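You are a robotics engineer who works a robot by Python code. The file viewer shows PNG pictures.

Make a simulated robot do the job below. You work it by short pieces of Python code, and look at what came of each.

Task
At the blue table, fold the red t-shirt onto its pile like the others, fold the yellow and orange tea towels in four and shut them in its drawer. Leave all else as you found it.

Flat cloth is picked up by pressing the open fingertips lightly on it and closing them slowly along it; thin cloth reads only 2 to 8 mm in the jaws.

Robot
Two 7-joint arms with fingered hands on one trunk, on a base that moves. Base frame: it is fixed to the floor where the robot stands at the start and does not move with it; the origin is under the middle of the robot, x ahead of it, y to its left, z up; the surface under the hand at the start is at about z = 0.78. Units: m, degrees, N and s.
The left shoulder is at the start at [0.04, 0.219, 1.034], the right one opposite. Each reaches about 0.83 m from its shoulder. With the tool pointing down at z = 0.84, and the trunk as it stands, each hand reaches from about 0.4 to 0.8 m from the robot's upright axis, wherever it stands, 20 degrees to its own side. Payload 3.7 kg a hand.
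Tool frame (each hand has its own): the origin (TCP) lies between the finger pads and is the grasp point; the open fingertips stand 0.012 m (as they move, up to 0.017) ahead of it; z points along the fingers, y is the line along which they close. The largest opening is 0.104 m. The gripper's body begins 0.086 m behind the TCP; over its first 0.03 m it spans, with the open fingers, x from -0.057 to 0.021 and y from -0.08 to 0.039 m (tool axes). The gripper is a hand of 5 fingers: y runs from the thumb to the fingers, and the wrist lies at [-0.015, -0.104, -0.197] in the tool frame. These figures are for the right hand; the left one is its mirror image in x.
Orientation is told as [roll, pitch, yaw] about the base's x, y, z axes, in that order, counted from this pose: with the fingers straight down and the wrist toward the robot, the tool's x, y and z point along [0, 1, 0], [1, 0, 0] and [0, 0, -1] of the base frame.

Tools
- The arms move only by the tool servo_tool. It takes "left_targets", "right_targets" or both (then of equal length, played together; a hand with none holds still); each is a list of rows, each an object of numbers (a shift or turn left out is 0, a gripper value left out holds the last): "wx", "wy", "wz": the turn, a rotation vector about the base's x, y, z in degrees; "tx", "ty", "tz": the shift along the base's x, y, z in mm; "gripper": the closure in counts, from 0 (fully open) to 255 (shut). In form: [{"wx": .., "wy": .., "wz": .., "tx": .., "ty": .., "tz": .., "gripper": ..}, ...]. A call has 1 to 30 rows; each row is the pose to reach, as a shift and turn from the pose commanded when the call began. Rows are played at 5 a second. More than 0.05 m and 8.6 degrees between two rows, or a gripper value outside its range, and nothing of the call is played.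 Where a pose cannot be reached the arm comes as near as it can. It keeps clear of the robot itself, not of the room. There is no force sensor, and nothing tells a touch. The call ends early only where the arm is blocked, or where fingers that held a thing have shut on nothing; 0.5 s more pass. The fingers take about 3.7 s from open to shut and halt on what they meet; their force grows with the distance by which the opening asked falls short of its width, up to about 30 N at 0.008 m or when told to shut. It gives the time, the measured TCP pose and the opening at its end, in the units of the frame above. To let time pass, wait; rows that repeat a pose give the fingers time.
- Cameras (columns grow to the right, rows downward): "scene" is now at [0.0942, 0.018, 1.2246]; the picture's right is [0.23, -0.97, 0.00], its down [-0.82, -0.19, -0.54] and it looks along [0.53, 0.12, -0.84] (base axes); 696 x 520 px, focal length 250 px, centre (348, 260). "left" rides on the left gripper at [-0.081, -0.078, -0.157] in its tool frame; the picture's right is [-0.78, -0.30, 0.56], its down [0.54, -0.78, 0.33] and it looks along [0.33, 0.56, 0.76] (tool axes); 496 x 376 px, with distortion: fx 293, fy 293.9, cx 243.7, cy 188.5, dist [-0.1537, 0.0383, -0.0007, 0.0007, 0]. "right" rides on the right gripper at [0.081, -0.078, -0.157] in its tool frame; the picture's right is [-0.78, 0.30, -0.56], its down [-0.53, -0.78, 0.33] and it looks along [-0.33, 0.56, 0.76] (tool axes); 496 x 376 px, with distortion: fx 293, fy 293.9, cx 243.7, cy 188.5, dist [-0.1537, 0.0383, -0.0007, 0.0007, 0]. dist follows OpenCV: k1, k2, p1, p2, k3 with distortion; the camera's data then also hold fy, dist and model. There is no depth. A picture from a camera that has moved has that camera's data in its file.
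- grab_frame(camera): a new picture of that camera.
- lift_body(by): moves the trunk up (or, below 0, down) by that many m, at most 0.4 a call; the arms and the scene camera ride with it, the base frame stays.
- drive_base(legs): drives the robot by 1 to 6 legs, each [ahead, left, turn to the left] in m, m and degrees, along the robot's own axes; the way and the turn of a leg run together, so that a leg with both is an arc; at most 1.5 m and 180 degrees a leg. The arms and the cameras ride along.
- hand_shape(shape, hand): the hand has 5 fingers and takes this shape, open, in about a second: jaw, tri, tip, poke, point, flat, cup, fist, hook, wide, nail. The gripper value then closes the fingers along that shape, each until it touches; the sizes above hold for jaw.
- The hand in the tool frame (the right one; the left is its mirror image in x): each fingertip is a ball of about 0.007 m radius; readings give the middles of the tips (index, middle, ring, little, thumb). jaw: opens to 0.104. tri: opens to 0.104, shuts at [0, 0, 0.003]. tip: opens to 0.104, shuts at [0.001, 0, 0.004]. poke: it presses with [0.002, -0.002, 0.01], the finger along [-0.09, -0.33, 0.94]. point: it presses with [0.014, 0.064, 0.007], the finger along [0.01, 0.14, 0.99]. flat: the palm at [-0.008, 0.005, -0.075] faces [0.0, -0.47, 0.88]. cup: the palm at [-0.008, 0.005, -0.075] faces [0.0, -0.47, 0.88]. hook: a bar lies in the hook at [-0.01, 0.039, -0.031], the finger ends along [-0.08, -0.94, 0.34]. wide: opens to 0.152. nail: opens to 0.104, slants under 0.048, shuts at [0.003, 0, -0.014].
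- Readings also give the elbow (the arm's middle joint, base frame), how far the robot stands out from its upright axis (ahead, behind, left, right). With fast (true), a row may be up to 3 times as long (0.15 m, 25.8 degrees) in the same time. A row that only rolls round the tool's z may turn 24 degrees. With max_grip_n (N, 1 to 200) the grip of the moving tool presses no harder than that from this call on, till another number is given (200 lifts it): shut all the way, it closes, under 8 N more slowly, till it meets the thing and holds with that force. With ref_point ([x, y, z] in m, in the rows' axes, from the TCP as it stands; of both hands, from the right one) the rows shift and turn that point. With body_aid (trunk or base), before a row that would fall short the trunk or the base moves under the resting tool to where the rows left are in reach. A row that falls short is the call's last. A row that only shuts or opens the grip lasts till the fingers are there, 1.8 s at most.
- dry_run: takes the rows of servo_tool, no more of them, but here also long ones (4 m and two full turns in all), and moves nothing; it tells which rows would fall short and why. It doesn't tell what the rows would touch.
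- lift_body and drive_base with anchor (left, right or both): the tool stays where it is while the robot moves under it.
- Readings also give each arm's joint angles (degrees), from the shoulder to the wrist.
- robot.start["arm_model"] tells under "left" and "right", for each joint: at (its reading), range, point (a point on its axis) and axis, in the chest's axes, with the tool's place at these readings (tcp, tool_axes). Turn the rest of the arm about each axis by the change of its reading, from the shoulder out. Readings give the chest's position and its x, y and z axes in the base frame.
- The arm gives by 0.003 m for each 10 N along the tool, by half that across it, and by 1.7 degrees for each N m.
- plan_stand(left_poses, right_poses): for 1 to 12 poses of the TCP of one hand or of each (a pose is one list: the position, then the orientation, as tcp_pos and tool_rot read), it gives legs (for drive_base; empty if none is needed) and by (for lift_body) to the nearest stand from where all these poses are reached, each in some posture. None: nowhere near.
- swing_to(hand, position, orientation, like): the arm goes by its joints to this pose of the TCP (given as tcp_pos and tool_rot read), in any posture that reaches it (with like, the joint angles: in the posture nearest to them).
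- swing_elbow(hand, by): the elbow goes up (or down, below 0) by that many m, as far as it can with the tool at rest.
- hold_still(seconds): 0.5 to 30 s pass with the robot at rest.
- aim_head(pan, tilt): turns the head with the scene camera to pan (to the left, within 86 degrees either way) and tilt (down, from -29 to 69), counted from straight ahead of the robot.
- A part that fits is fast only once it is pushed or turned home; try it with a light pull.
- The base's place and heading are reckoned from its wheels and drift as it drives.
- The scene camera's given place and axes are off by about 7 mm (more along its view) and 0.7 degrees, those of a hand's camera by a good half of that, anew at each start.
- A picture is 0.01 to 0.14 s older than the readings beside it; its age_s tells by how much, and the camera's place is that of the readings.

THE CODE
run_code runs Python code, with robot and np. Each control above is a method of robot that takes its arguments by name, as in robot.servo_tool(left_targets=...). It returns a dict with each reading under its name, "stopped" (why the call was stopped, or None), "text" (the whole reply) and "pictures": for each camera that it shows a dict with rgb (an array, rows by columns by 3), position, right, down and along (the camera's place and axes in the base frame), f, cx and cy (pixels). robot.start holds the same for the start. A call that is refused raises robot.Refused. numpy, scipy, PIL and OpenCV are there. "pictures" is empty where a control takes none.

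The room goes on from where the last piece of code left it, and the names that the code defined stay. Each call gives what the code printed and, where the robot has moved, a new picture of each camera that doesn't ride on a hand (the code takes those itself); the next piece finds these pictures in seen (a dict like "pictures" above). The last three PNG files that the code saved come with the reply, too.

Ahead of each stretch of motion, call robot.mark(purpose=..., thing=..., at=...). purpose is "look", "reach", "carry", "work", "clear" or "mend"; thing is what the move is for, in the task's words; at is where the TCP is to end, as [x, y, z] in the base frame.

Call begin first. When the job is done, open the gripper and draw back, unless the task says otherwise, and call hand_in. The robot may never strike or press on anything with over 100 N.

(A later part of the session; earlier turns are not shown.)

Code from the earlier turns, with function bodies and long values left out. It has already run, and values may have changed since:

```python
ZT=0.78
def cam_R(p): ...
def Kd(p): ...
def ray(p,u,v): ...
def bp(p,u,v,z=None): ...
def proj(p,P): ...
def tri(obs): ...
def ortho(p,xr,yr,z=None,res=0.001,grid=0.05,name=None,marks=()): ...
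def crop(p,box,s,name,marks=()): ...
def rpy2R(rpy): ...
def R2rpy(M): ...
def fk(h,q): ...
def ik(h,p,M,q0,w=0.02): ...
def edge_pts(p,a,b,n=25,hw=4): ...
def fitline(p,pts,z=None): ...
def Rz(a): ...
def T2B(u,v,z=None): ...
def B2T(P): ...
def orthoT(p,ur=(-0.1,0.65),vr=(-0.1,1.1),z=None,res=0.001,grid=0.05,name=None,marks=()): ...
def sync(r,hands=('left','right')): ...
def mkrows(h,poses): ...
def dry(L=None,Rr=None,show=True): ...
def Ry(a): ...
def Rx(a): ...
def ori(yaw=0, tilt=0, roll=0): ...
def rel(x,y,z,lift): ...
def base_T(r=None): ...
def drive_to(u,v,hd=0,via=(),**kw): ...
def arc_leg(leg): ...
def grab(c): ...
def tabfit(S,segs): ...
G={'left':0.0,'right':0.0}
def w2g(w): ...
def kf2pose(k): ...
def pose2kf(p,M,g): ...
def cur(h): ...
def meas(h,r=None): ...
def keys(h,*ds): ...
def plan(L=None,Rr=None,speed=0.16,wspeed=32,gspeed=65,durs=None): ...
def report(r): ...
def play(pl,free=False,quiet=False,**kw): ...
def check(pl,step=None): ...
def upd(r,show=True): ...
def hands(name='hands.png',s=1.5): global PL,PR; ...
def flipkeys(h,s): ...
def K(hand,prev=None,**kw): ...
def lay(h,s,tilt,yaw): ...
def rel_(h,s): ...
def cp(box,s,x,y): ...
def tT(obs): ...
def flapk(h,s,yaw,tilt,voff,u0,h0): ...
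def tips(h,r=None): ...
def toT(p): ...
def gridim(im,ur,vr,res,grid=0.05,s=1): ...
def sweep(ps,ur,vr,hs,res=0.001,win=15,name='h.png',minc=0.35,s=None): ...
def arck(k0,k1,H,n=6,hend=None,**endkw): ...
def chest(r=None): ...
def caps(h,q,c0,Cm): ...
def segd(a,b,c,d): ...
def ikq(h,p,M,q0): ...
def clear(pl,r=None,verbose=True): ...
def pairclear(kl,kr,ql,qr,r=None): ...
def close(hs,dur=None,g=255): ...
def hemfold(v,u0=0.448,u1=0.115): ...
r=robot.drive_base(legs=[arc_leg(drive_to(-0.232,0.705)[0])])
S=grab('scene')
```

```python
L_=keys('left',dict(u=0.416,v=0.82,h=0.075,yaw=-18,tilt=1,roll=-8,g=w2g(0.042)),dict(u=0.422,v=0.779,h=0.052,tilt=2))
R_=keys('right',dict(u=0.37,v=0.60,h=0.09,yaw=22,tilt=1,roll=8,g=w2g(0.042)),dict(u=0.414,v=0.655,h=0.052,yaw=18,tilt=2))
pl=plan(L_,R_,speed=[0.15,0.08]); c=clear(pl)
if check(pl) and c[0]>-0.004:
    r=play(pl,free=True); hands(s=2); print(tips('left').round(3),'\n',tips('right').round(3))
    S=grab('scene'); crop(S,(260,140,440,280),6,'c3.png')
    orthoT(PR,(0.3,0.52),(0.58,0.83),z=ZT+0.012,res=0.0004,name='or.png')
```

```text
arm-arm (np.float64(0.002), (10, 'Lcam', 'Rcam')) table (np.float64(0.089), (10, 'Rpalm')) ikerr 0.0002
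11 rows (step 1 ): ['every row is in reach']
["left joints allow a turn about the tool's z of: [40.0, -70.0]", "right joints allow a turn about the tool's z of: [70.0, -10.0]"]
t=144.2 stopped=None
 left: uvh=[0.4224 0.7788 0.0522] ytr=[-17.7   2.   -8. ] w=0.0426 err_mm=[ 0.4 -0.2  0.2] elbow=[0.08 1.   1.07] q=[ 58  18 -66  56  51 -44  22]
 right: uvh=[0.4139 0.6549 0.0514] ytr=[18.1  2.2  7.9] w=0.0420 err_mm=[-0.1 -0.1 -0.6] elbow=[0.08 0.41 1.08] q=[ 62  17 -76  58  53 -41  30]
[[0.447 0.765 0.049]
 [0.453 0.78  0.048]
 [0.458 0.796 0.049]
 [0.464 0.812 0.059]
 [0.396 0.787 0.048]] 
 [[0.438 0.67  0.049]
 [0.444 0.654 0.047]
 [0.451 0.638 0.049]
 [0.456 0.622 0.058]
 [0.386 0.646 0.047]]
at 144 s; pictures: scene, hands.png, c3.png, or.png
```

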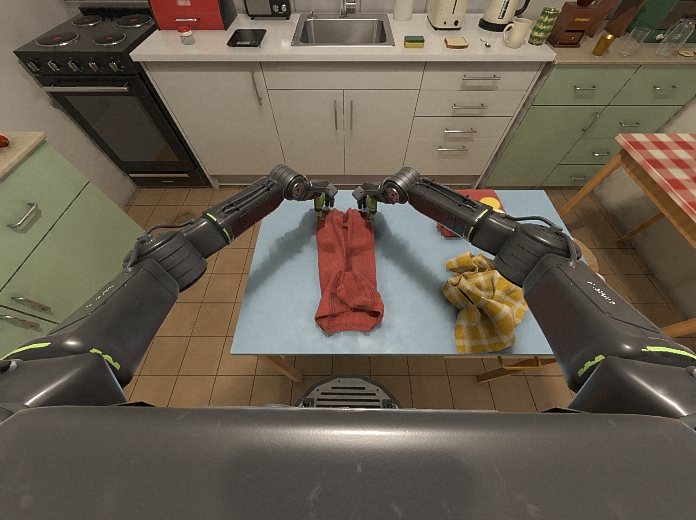

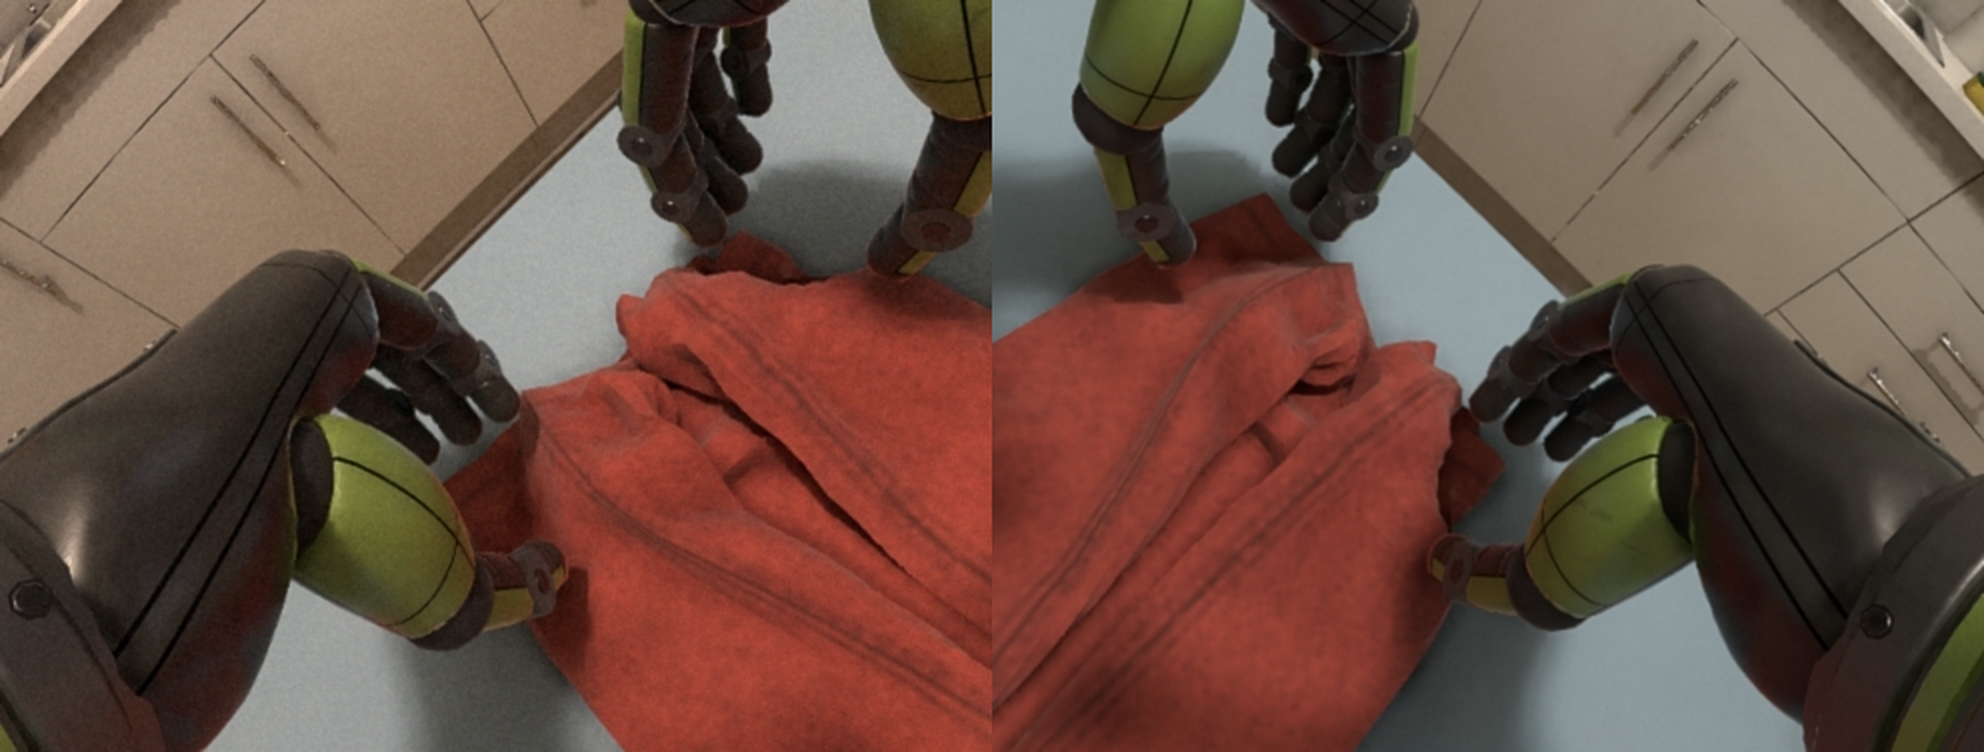

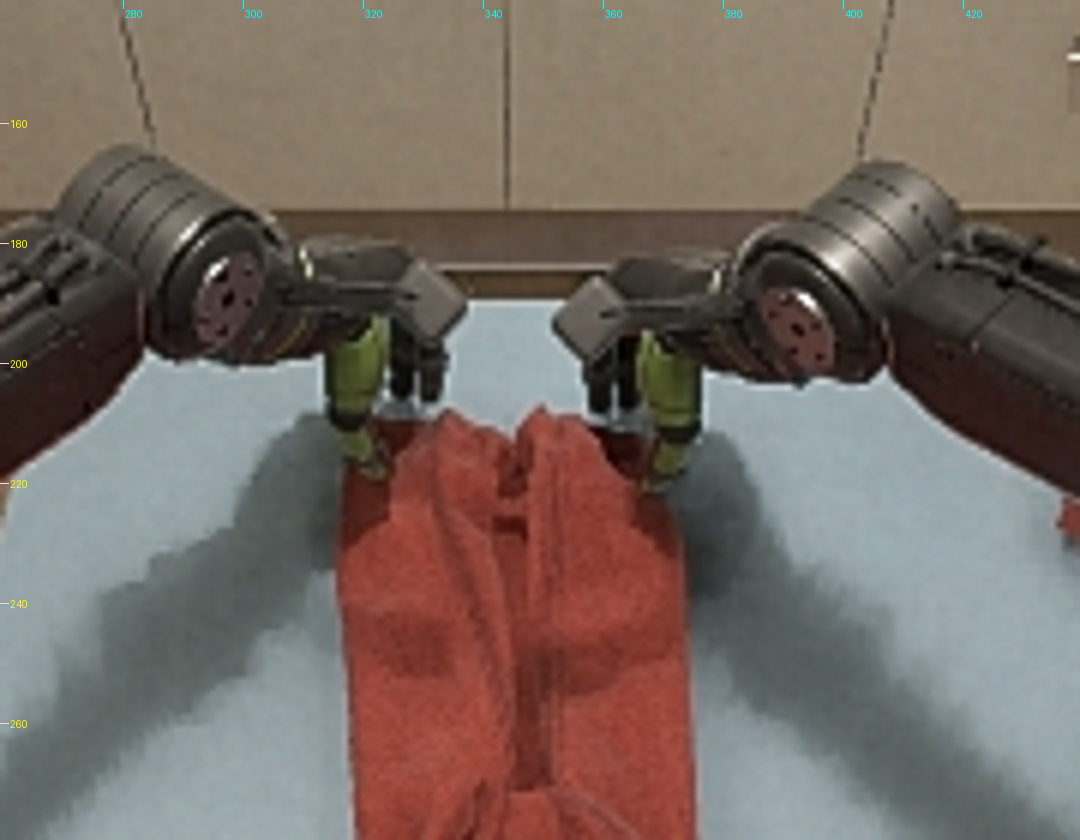

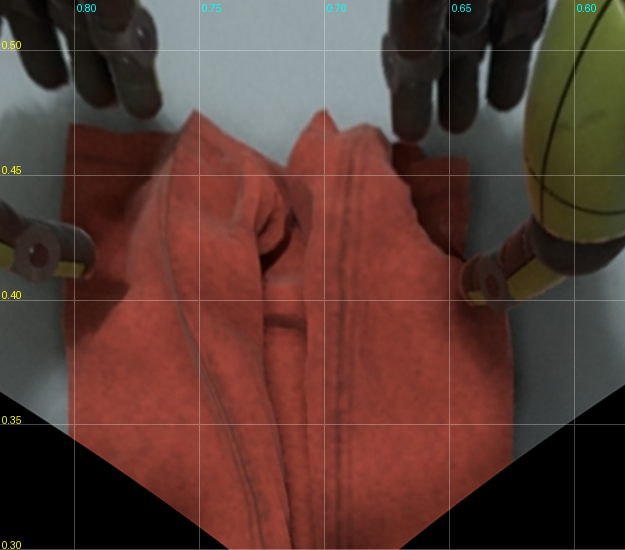

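```python
r=play(plan(keys('left',dict(u=0.422,v=0.779,h=0.0135)),keys('right',dict(u=0.413,v=0.656,h=0.0115)),speed=0.04),quiet=True); report(r)
if min(meas(h)[2]-cur(h)[2] for h in ('left','right'))>0.0012:
    r=close(['left','right'])
hands(s=2)
```

```text
["left joints allow a turn about the tool's z of: [10.0, -70.0]", "right joints allow a turn about the tool's z of: [70.0, 0.0]"]
t=145.7 stopped=None
 left: uvh=[0.4217 0.7785 0.017 ] ytr=[-17.8   2.1  -7.9] w=0.0432 err_mm=[-0.3 -0.5  3.5] elbow=[0.07 0.98 1.06] q=[ 56  14 -65  49  52 -39  18]
 right: uvh=[0.4135 0.6557 0.0151] ytr=[18.1  2.3  7.9] w=0.0429 err_mm=[ 0.5 -0.3  3.6] elbow=[0.08 0.43 1.07] q=[ 59  14 -76  50  54 -36  26]
["left joints allow a turn about the tool's z of: [10.0, -70.0]", "right joints allow a turn about the tool's z of: [70.0, 0.0]"]
t=150.2 stopped=None
 left: uvh=[0.4224 0.7775 0.0163] ytr=[-17.8   2.3  -7.9] w=0.0041 err_mm=[ 0.4 -1.5  2.8] elbow=[0.07 0.98 1.05] q=[ 56  14 -65  49  52 -39  18]
 right: uvh=[0.4139 0.6555 0.0139] ytr=[18.1  2.4  7.9] w=0.0061 err_mm=[ 0.9 -0.5  2.4] elbow=[0.08 0.43 1.07] q=[ 59  14 -76  50  54 -36  26]
left [[-4.5, 11.0, 4.3], [11.8, 9.2, 3.2], [28.3, 6.0, 0.7], [1.5, 4.9, -3.5]]
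right [[12.6, 8.9, 3.5], [-10.0, 9.3, 2.3], [-27.3, 6.2, -0.1], [2.9, 0.2, -1.2]]
at 151 s; pictures: scene, hands.png
```

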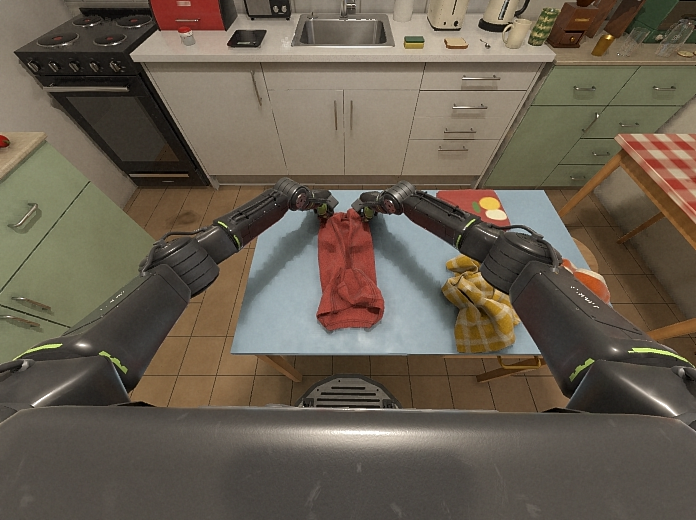

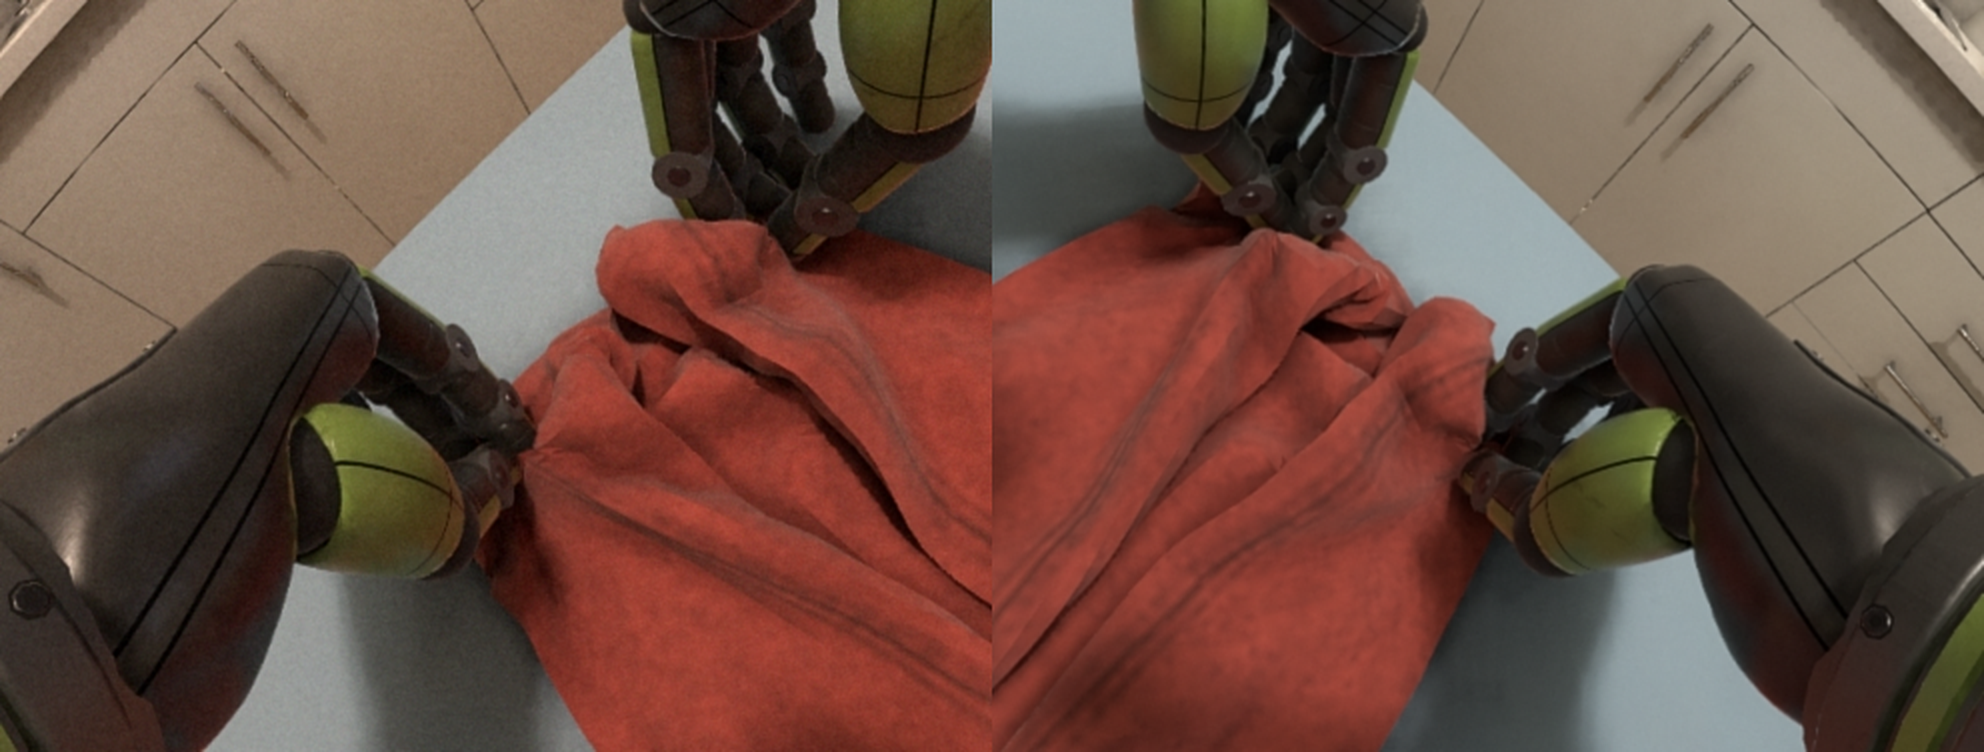

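```python
robot.mark(purpose='work',thing='red t-shirt (fold it in half)',at=list(T2B(0.14,0.77,0.83)))
def both(ks,vl,vr,du=0.0):
    L_=keys('left',*[dict(k,v=a,**({'u':k['u']+du} if 'u' in k else {})) for k,a in zip(ks,vl)]); R_=keys('right',*[dict(k,v=a,**({'u':k['u']-du} if 'u' in k else {})) for k,a in zip(ks,vr)])
    return L_,R_
L_,R_=both([dict(u=0.414,h=0.045),dict(u=0.375,h=0.112,tilt=8),dict(u=0.29,h=0.152,tilt=16)],[0.779,0.779,0.778],[0.654,0.65,0.646],du=0.004)
pl=plan(L_,R_,speed=[0.06,0.1,0.1]); c=clear(pl)
if check(pl):
    r=play(pl,free=True); hands(s=2)
    S=grab('scene'); crop(S,(260,170,440,345),6,'c3.png')
```

```text
arm-arm (np.float64(0.001), (0, 'Lcam', 'Rcam')) table (np.float64(0.057), (0, 'Rpalm')) ikerr 0.0003
12 rows (step 1 ): ['every row is in reach']
["left joints allow a turn about the tool's z of: [40.0, -80.0]", "right joints allow a turn about the tool's z of: [120.0, -40.0]"]
t=153.6 stopped=None
 left: uvh=[0.293  0.7774 0.1533] ytr=[-18.   15.9  -8. ] w=0.0029 err_mm=[-1.  -0.6  1.3] elbow=[0.   1.11 1.06] q=[ 47  40 -62 112  25 -57  53]
 right: uvh=[0.2861 0.6456 0.1526] ytr=[17.8 15.7  8.2] w=0.0017 err_mm=[ 0.1 -0.4  0.6] elbow=[0.02 0.3  1.08] q=[ 54  40 -71 112  23 -56  61]
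at 154 s; pictures: scene, hands.png, c3.png
```

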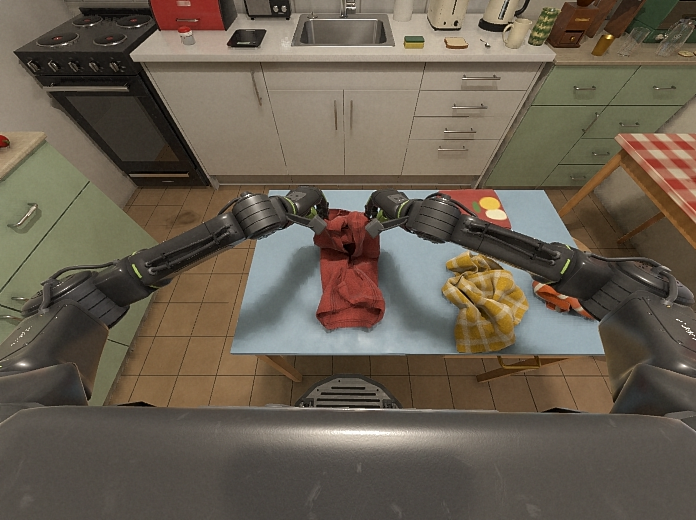

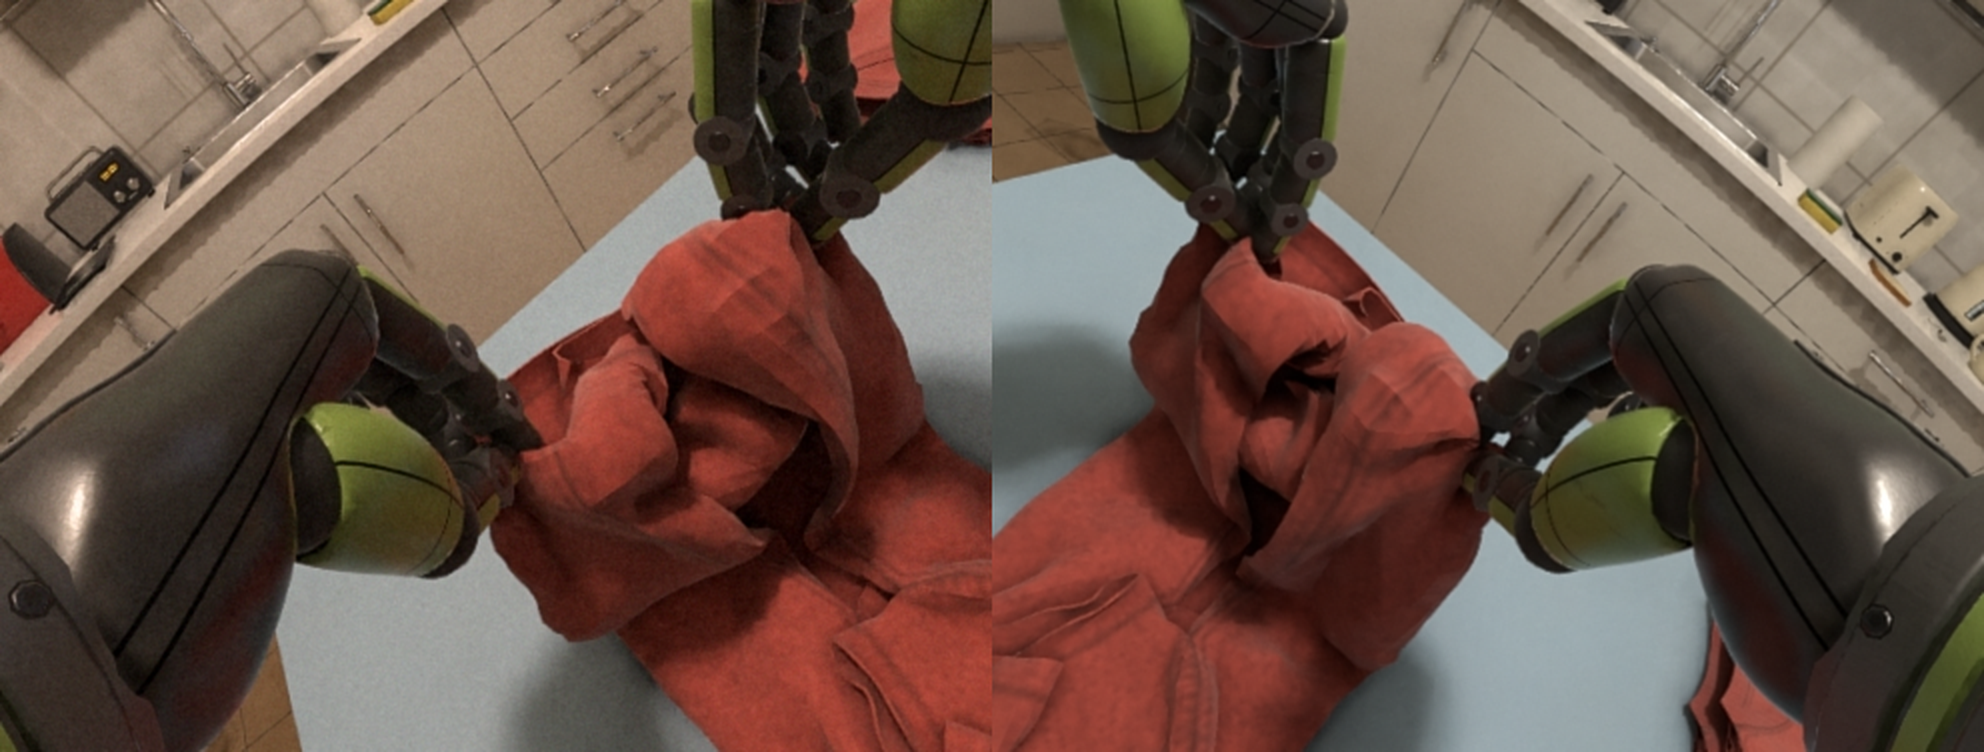

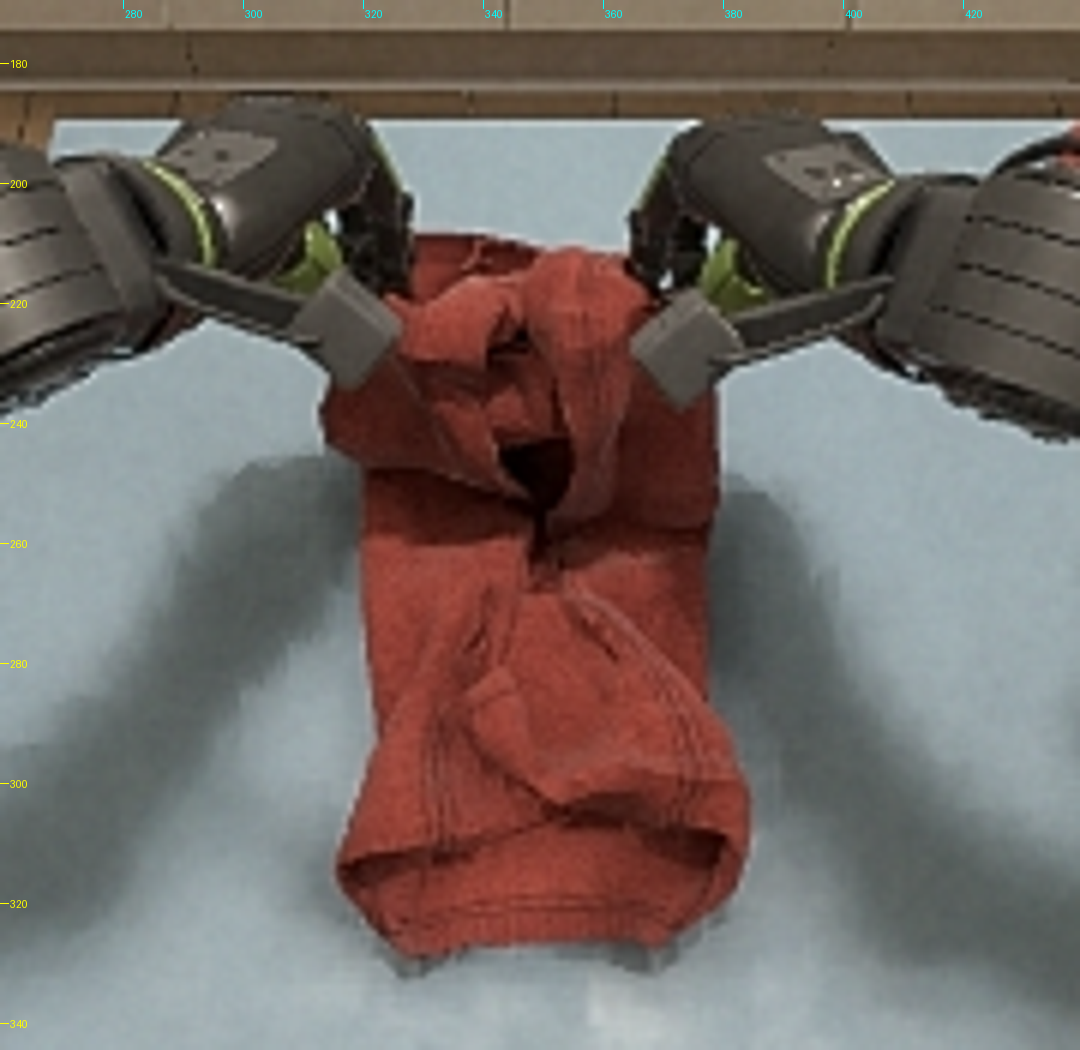

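```python
L_,R_=both([dict(u=0.21,h=0.135,tilt=24),dict(u=0.155,h=0.092,tilt=30),dict(u=0.13,h=0.058,tilt=33)],[0.774,0.772,0.771],[0.64,0.637,0.635],du=0.003)
pl=plan(L_,R_,speed=[0.1,0.09,0.06]); c=clear(pl)
if check(pl):
    r=play(pl,free=True); hands(s=2)
    S=grab('scene'); orthoT(S,(0.0,0.4),(0.55,0.9),z=ZT+0.025,res=0.0005,name='o.png')
```

```text
arm-arm (np.float64(0.036), (0, 'Lcam', 'Rcam')) table (np.float64(0.079), (11, 'Rpalm')) ikerr 0.0003
12 rows (step 1 ): ['every row is in reach']
["left joints allow a turn about the tool's z of: [120.0, -100.0]", "right joints allow a turn about the tool's z of: [130.0, -300.0]"]
t=157.3 stopped=None
 left: uvh=[0.1336 0.771  0.0574] ytr=[-18.1  32.9  -7.7] w=0.0029 err_mm=[ 0.6 -0.  -0.6] elbow=[-0.16  1.13  0.98] q=[  3  44 -61 124 -42 -43  81]
 right: uvh=[0.1272 0.6344 0.0583] ytr=[18.1 33.   7.8] w=0.0017 err_mm=[ 0.2 -0.6  0.3] elbow=[-0.13  0.26  1.01] q=[ 14  48 -74 125 -46 -49  91]
at 160 s; pictures: scene, hands.png, o.png
```

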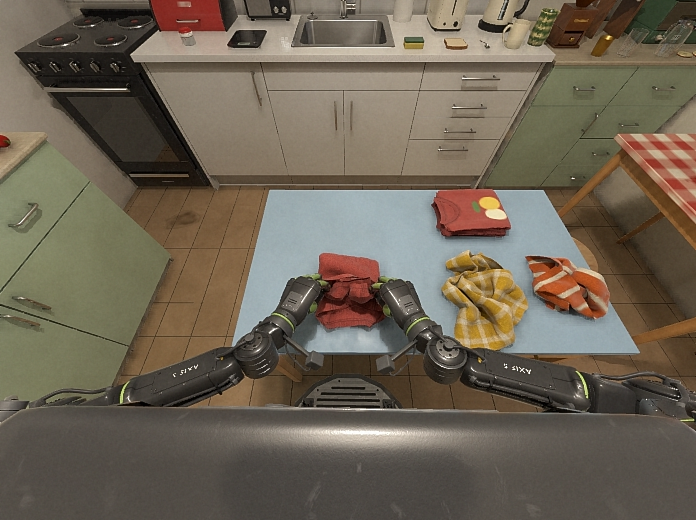

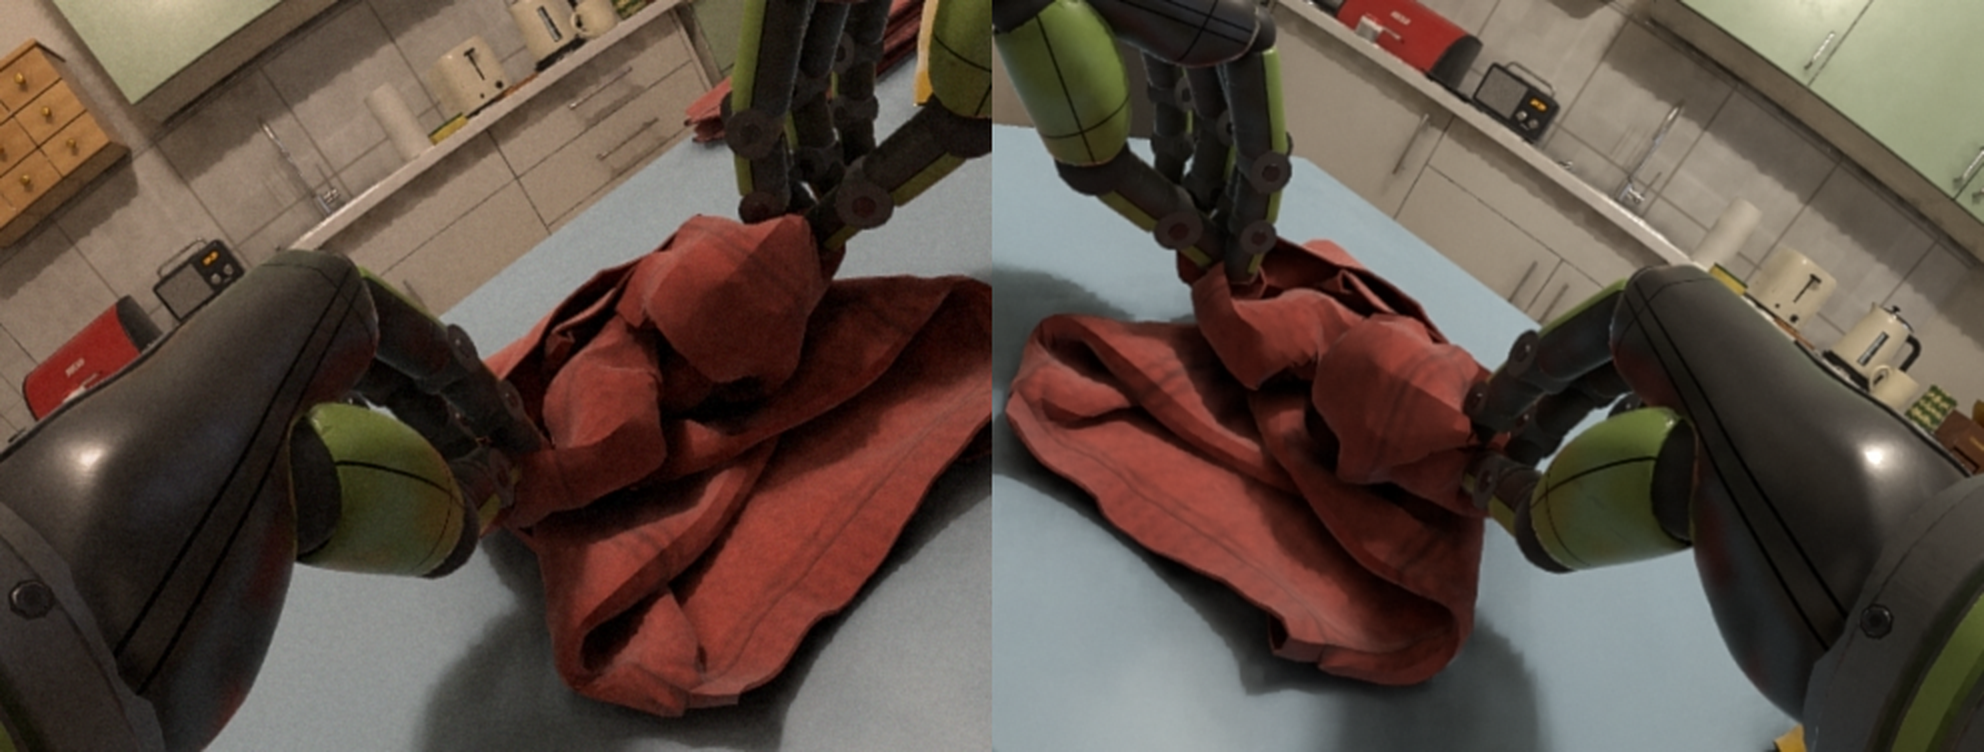

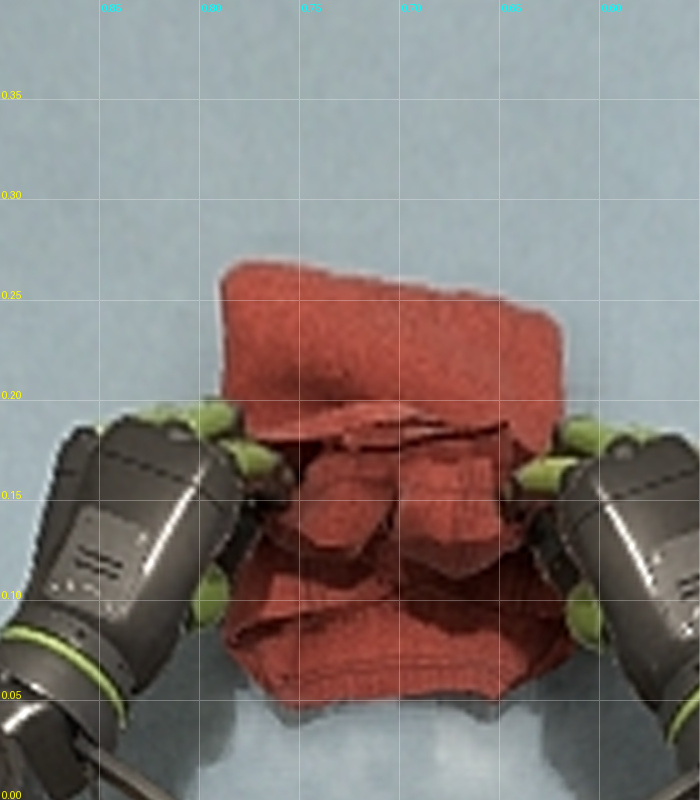

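```python
L_=keys('left',dict(u=0.105,h=0.052),dict(g=w2g(0.024),u=0.10,h=0.056,tilt=28),dict(u=0.11,h=0.095,v=0.79,tilt=15),dict(u=0.19,h=0.11,v=0.80,tilt=0))
R_=keys('right',dict(u=0.125,h=0.054),dict(g=w2g(0.024),u=0.12,h=0.058,tilt=28),dict(u=0.125,h=0.097,v=0.62,tilt=15),dict(u=0.19,h=0.11,v=0.61,tilt=0))
pl=plan(L_,R_,speed=[0.05,0.05,0.08,0.12]); c=clear(pl)
if check(pl):
    r=play(pl,free=True); hands(s=2)
    S=grab('scene'); orthoT(S,(0.0,0.4),(0.55,0.9),z=ZT+0.025,res=0.0005,name='o.png')
```

```text
arm-arm (np.float64(0.056), (7, 'Lcam', 'Rcam')) table (np.float64(0.073), (2, 'Lpalm')) ikerr 0.0003
14 rows (step 1 ): ['every row is in reach']
["left joints allow a turn about the tool's z of: [220.0, -110.0]", "right joints allow a turn about the tool's z of: [110.0, -220.0]"]
t=166.9 stopped=None
 left: uvh=[0.1906 0.7996 0.1095] ytr=[-17.9   0.2  -7.8] w=0.0220 err_mm=[ 0.6 -0.4 -0.5] elbow=[-0.03  1.13  1.04] q=[ 38  43 -58 123  32 -71  52]
 right: uvh=[0.19   0.6106 0.1092] ytr=[18.1  0.2  8.1] w=0.0238 err_mm=[ 0.   0.6 -0.8] elbow=[-0.01  0.27  1.07] q=[ 48  47 -71 123  33 -66  59]
at 167 s; pictures: scene, hands.png, o.png
```

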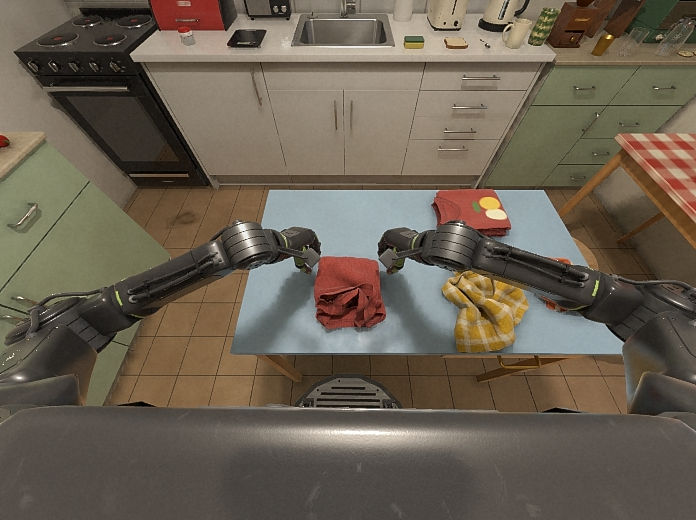

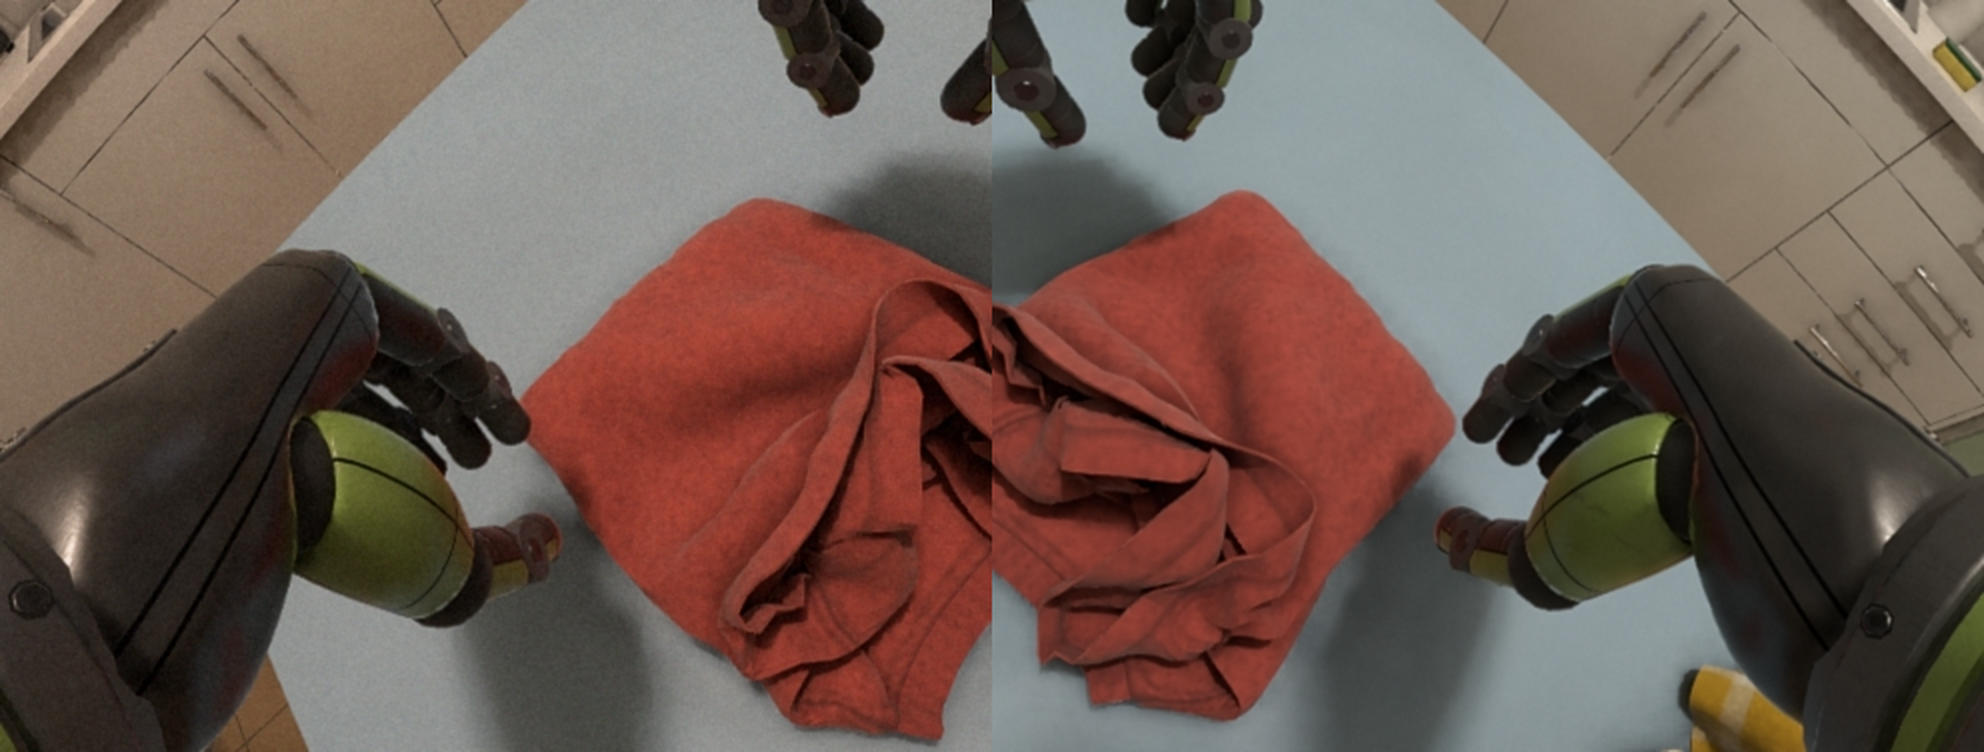

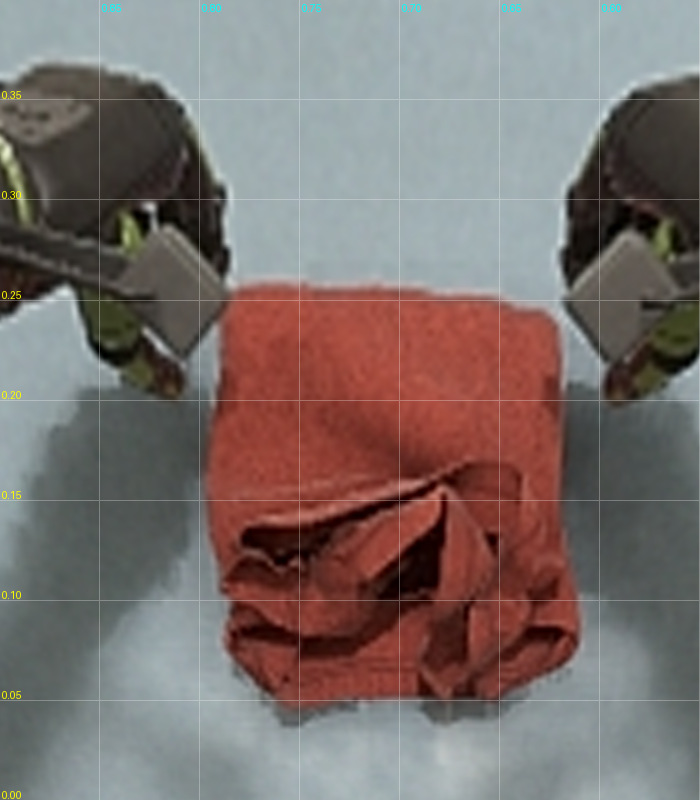

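```python
print('tip',tT([(PL,884/2,366/2),(PR,222/2,450/2)]))
print('fold L',tT([(PL,527/2,400/2),(PR,248/2,194/2)]),'fold R',tT([(PL,760/2,202/2),(PR,461/2,425/2)]))
print('corner',tT([(PL,912/2,533/2),(PR,68/2,472/2)]))
H,C,xs,ys=sweep([PL,PR],(0.03,0.28),(0.58,0.83),np.arange(0,0.1,0.0015),win=19,minc=0.3)
```

```text
tip (array([0.1427, 0.6799, 0.0795]), array([0.0053, 0.0053]))
fold L (array([0.2469, 0.7732, 0.047 ]), array([0.0011, 0.0011])) fold R (array([0.2448, 0.6233, 0.0334]), array([0.0034, 0.0034]))
corner (array([0.1045, 0.7122, 0.0603]), array([0.0061, 0.0061]))
at 167 s; pictures: h.png
```

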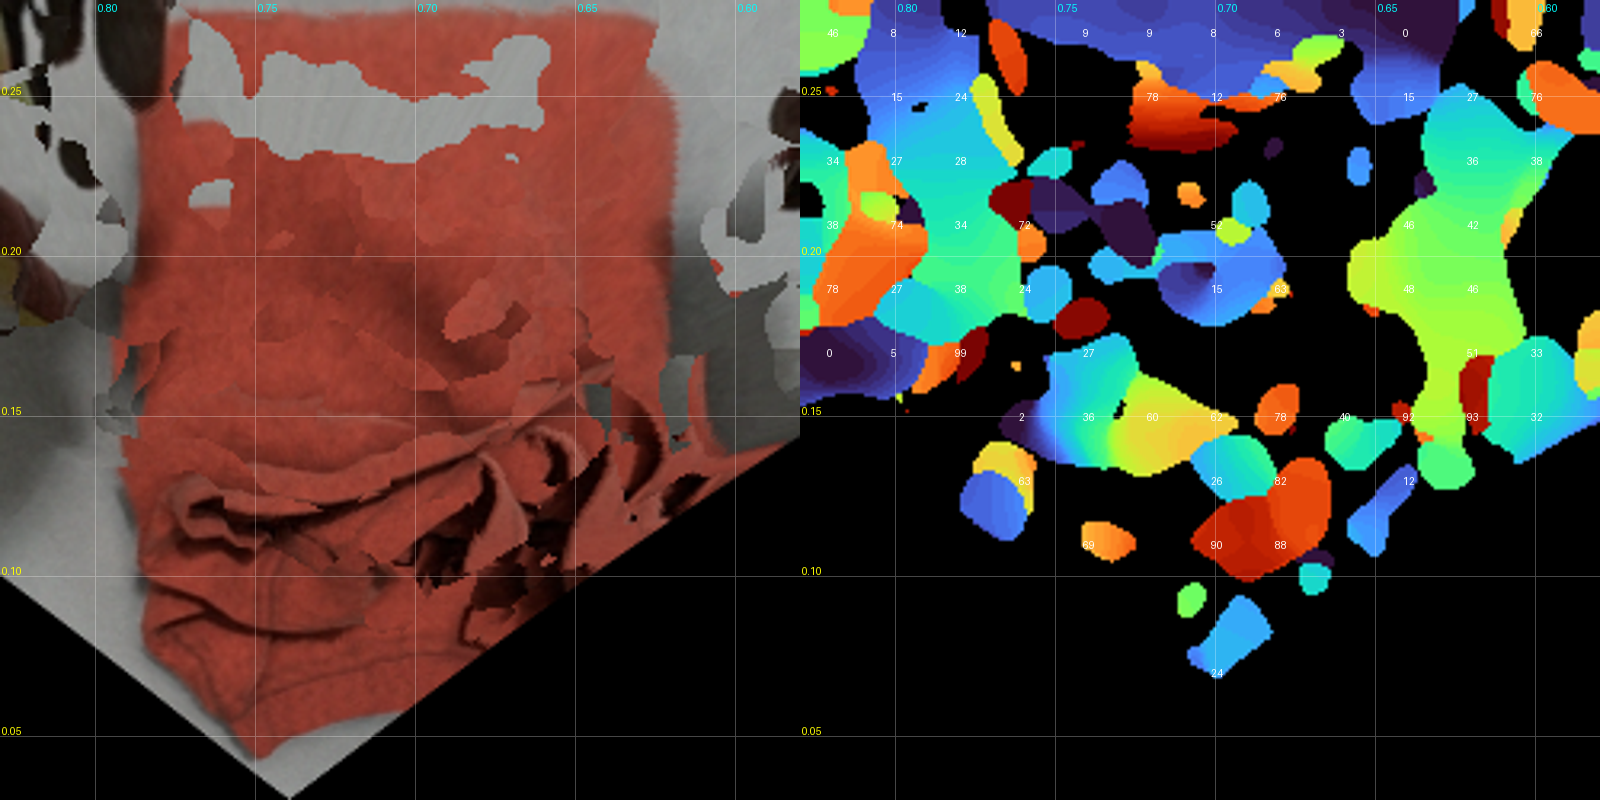

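```python
robot.mark(purpose='work',thing='red t-shirt (stroke the hem flat)',at=list(T2B(0.06,0.75,0.818)))
ks=[dict(u=0.2,h=0.07,tilt=-6,g=w2g(0.018)),dict(u=0.175,h=0.053),dict(u=0.12,h=0.046),dict(u=0.07,h=0.036),dict(u=0.05,h=0.036,tilt=0),dict(u=0.06,h=0.08),dict(u=0.16,h=0.115)]
L_,R_=both(ks,[0.755,0.752,0.752,0.752,0.752,0.77,0.83],[0.655,0.656,0.656,0.656,0.656,0.64,0.585])
for k in L_: k[5]=-11
for k in R_: k[5]=11
pl=plan(L_,R_,speed=[0.09,0.05,0.05,0.05,0.05,0.08,0.14]); c=clear(pl)
if check(pl) and c[0]>-0.015:
    r=play(pl,free=True); hands(s=2)
    S=grab('scene'); orthoT(S,(0.0,0.4),(0.55,0.9),z=ZT+0.025,res=0.0005,name='o.png')
```

```text
arm-arm (np.float64(-0.025), (5, 'Lcam', 'Rcam')) table (np.float64(0.071), (17, 'Lpalm')) ikerr 0.0003
27 rows (step 1 ): ['every row is in reach']
at 167 s; pictures: scene
```

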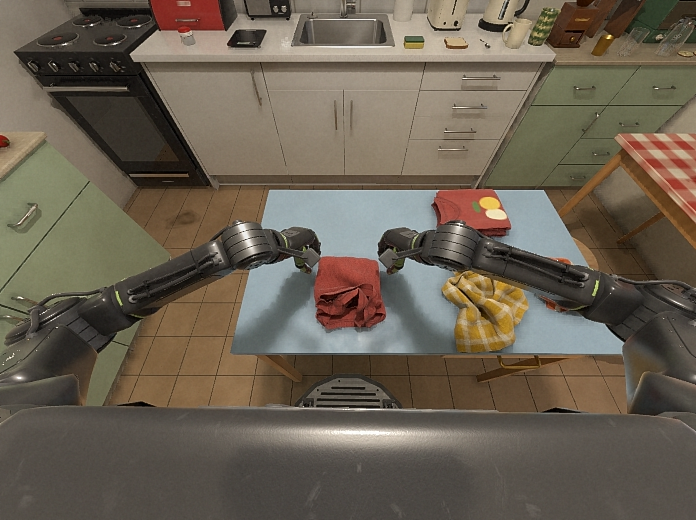

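```python
for k in L_: k[5]=-13;k[3]=-27
for k in R_: k[5]=13;k[3]=27
pl=plan(L_,R_,speed=[0.09,0.05,0.05,0.05,0.05,0.08,0.14]); c=clear(pl)
if check(pl) and c[0]>-0.012:
    r=play(pl,free=True); hands(s=2)
    S=grab('scene'); orthoT(S,(0.0,0.4),(0.55,0.9),z=ZT+0.025,res=0.0005,name='o.png')
```

```text
arm-arm (np.float64(0.009), (5, 'Lcam', 'Rcam')) table (np.float64(0.07), (16, 'Lpalm')) ikerr 0.0003
27 rows (step 1 ): ['every row is in reach']
["left joints allow a turn about the tool's z of: [210.0, -120.0]", "right joints allow a turn about the tool's z of: [120.0, -210.0]"]
t=173.4 stopped=None
 left: uvh=[0.1591 0.8307 0.1144] ytr=[-27.    0.  -13.1] w=0.0191 err_mm=[-0.9  0.7 -0.6] elbow=[-0.07  1.18  1.08] q=[ 36  56 -58 126  46 -56  42]
 right: uvh=[0.1597 0.5849 0.1155] ytr=[26.6 -0.1 12.9] w=0.0200 err_mm=[-0.3 -0.1  0.5] elbow=[-0.05  0.23  1.1 ] q=[ 48  58 -72 126  45 -53  49]
at 173 s; pictures: scene, hands.png, o.png
```

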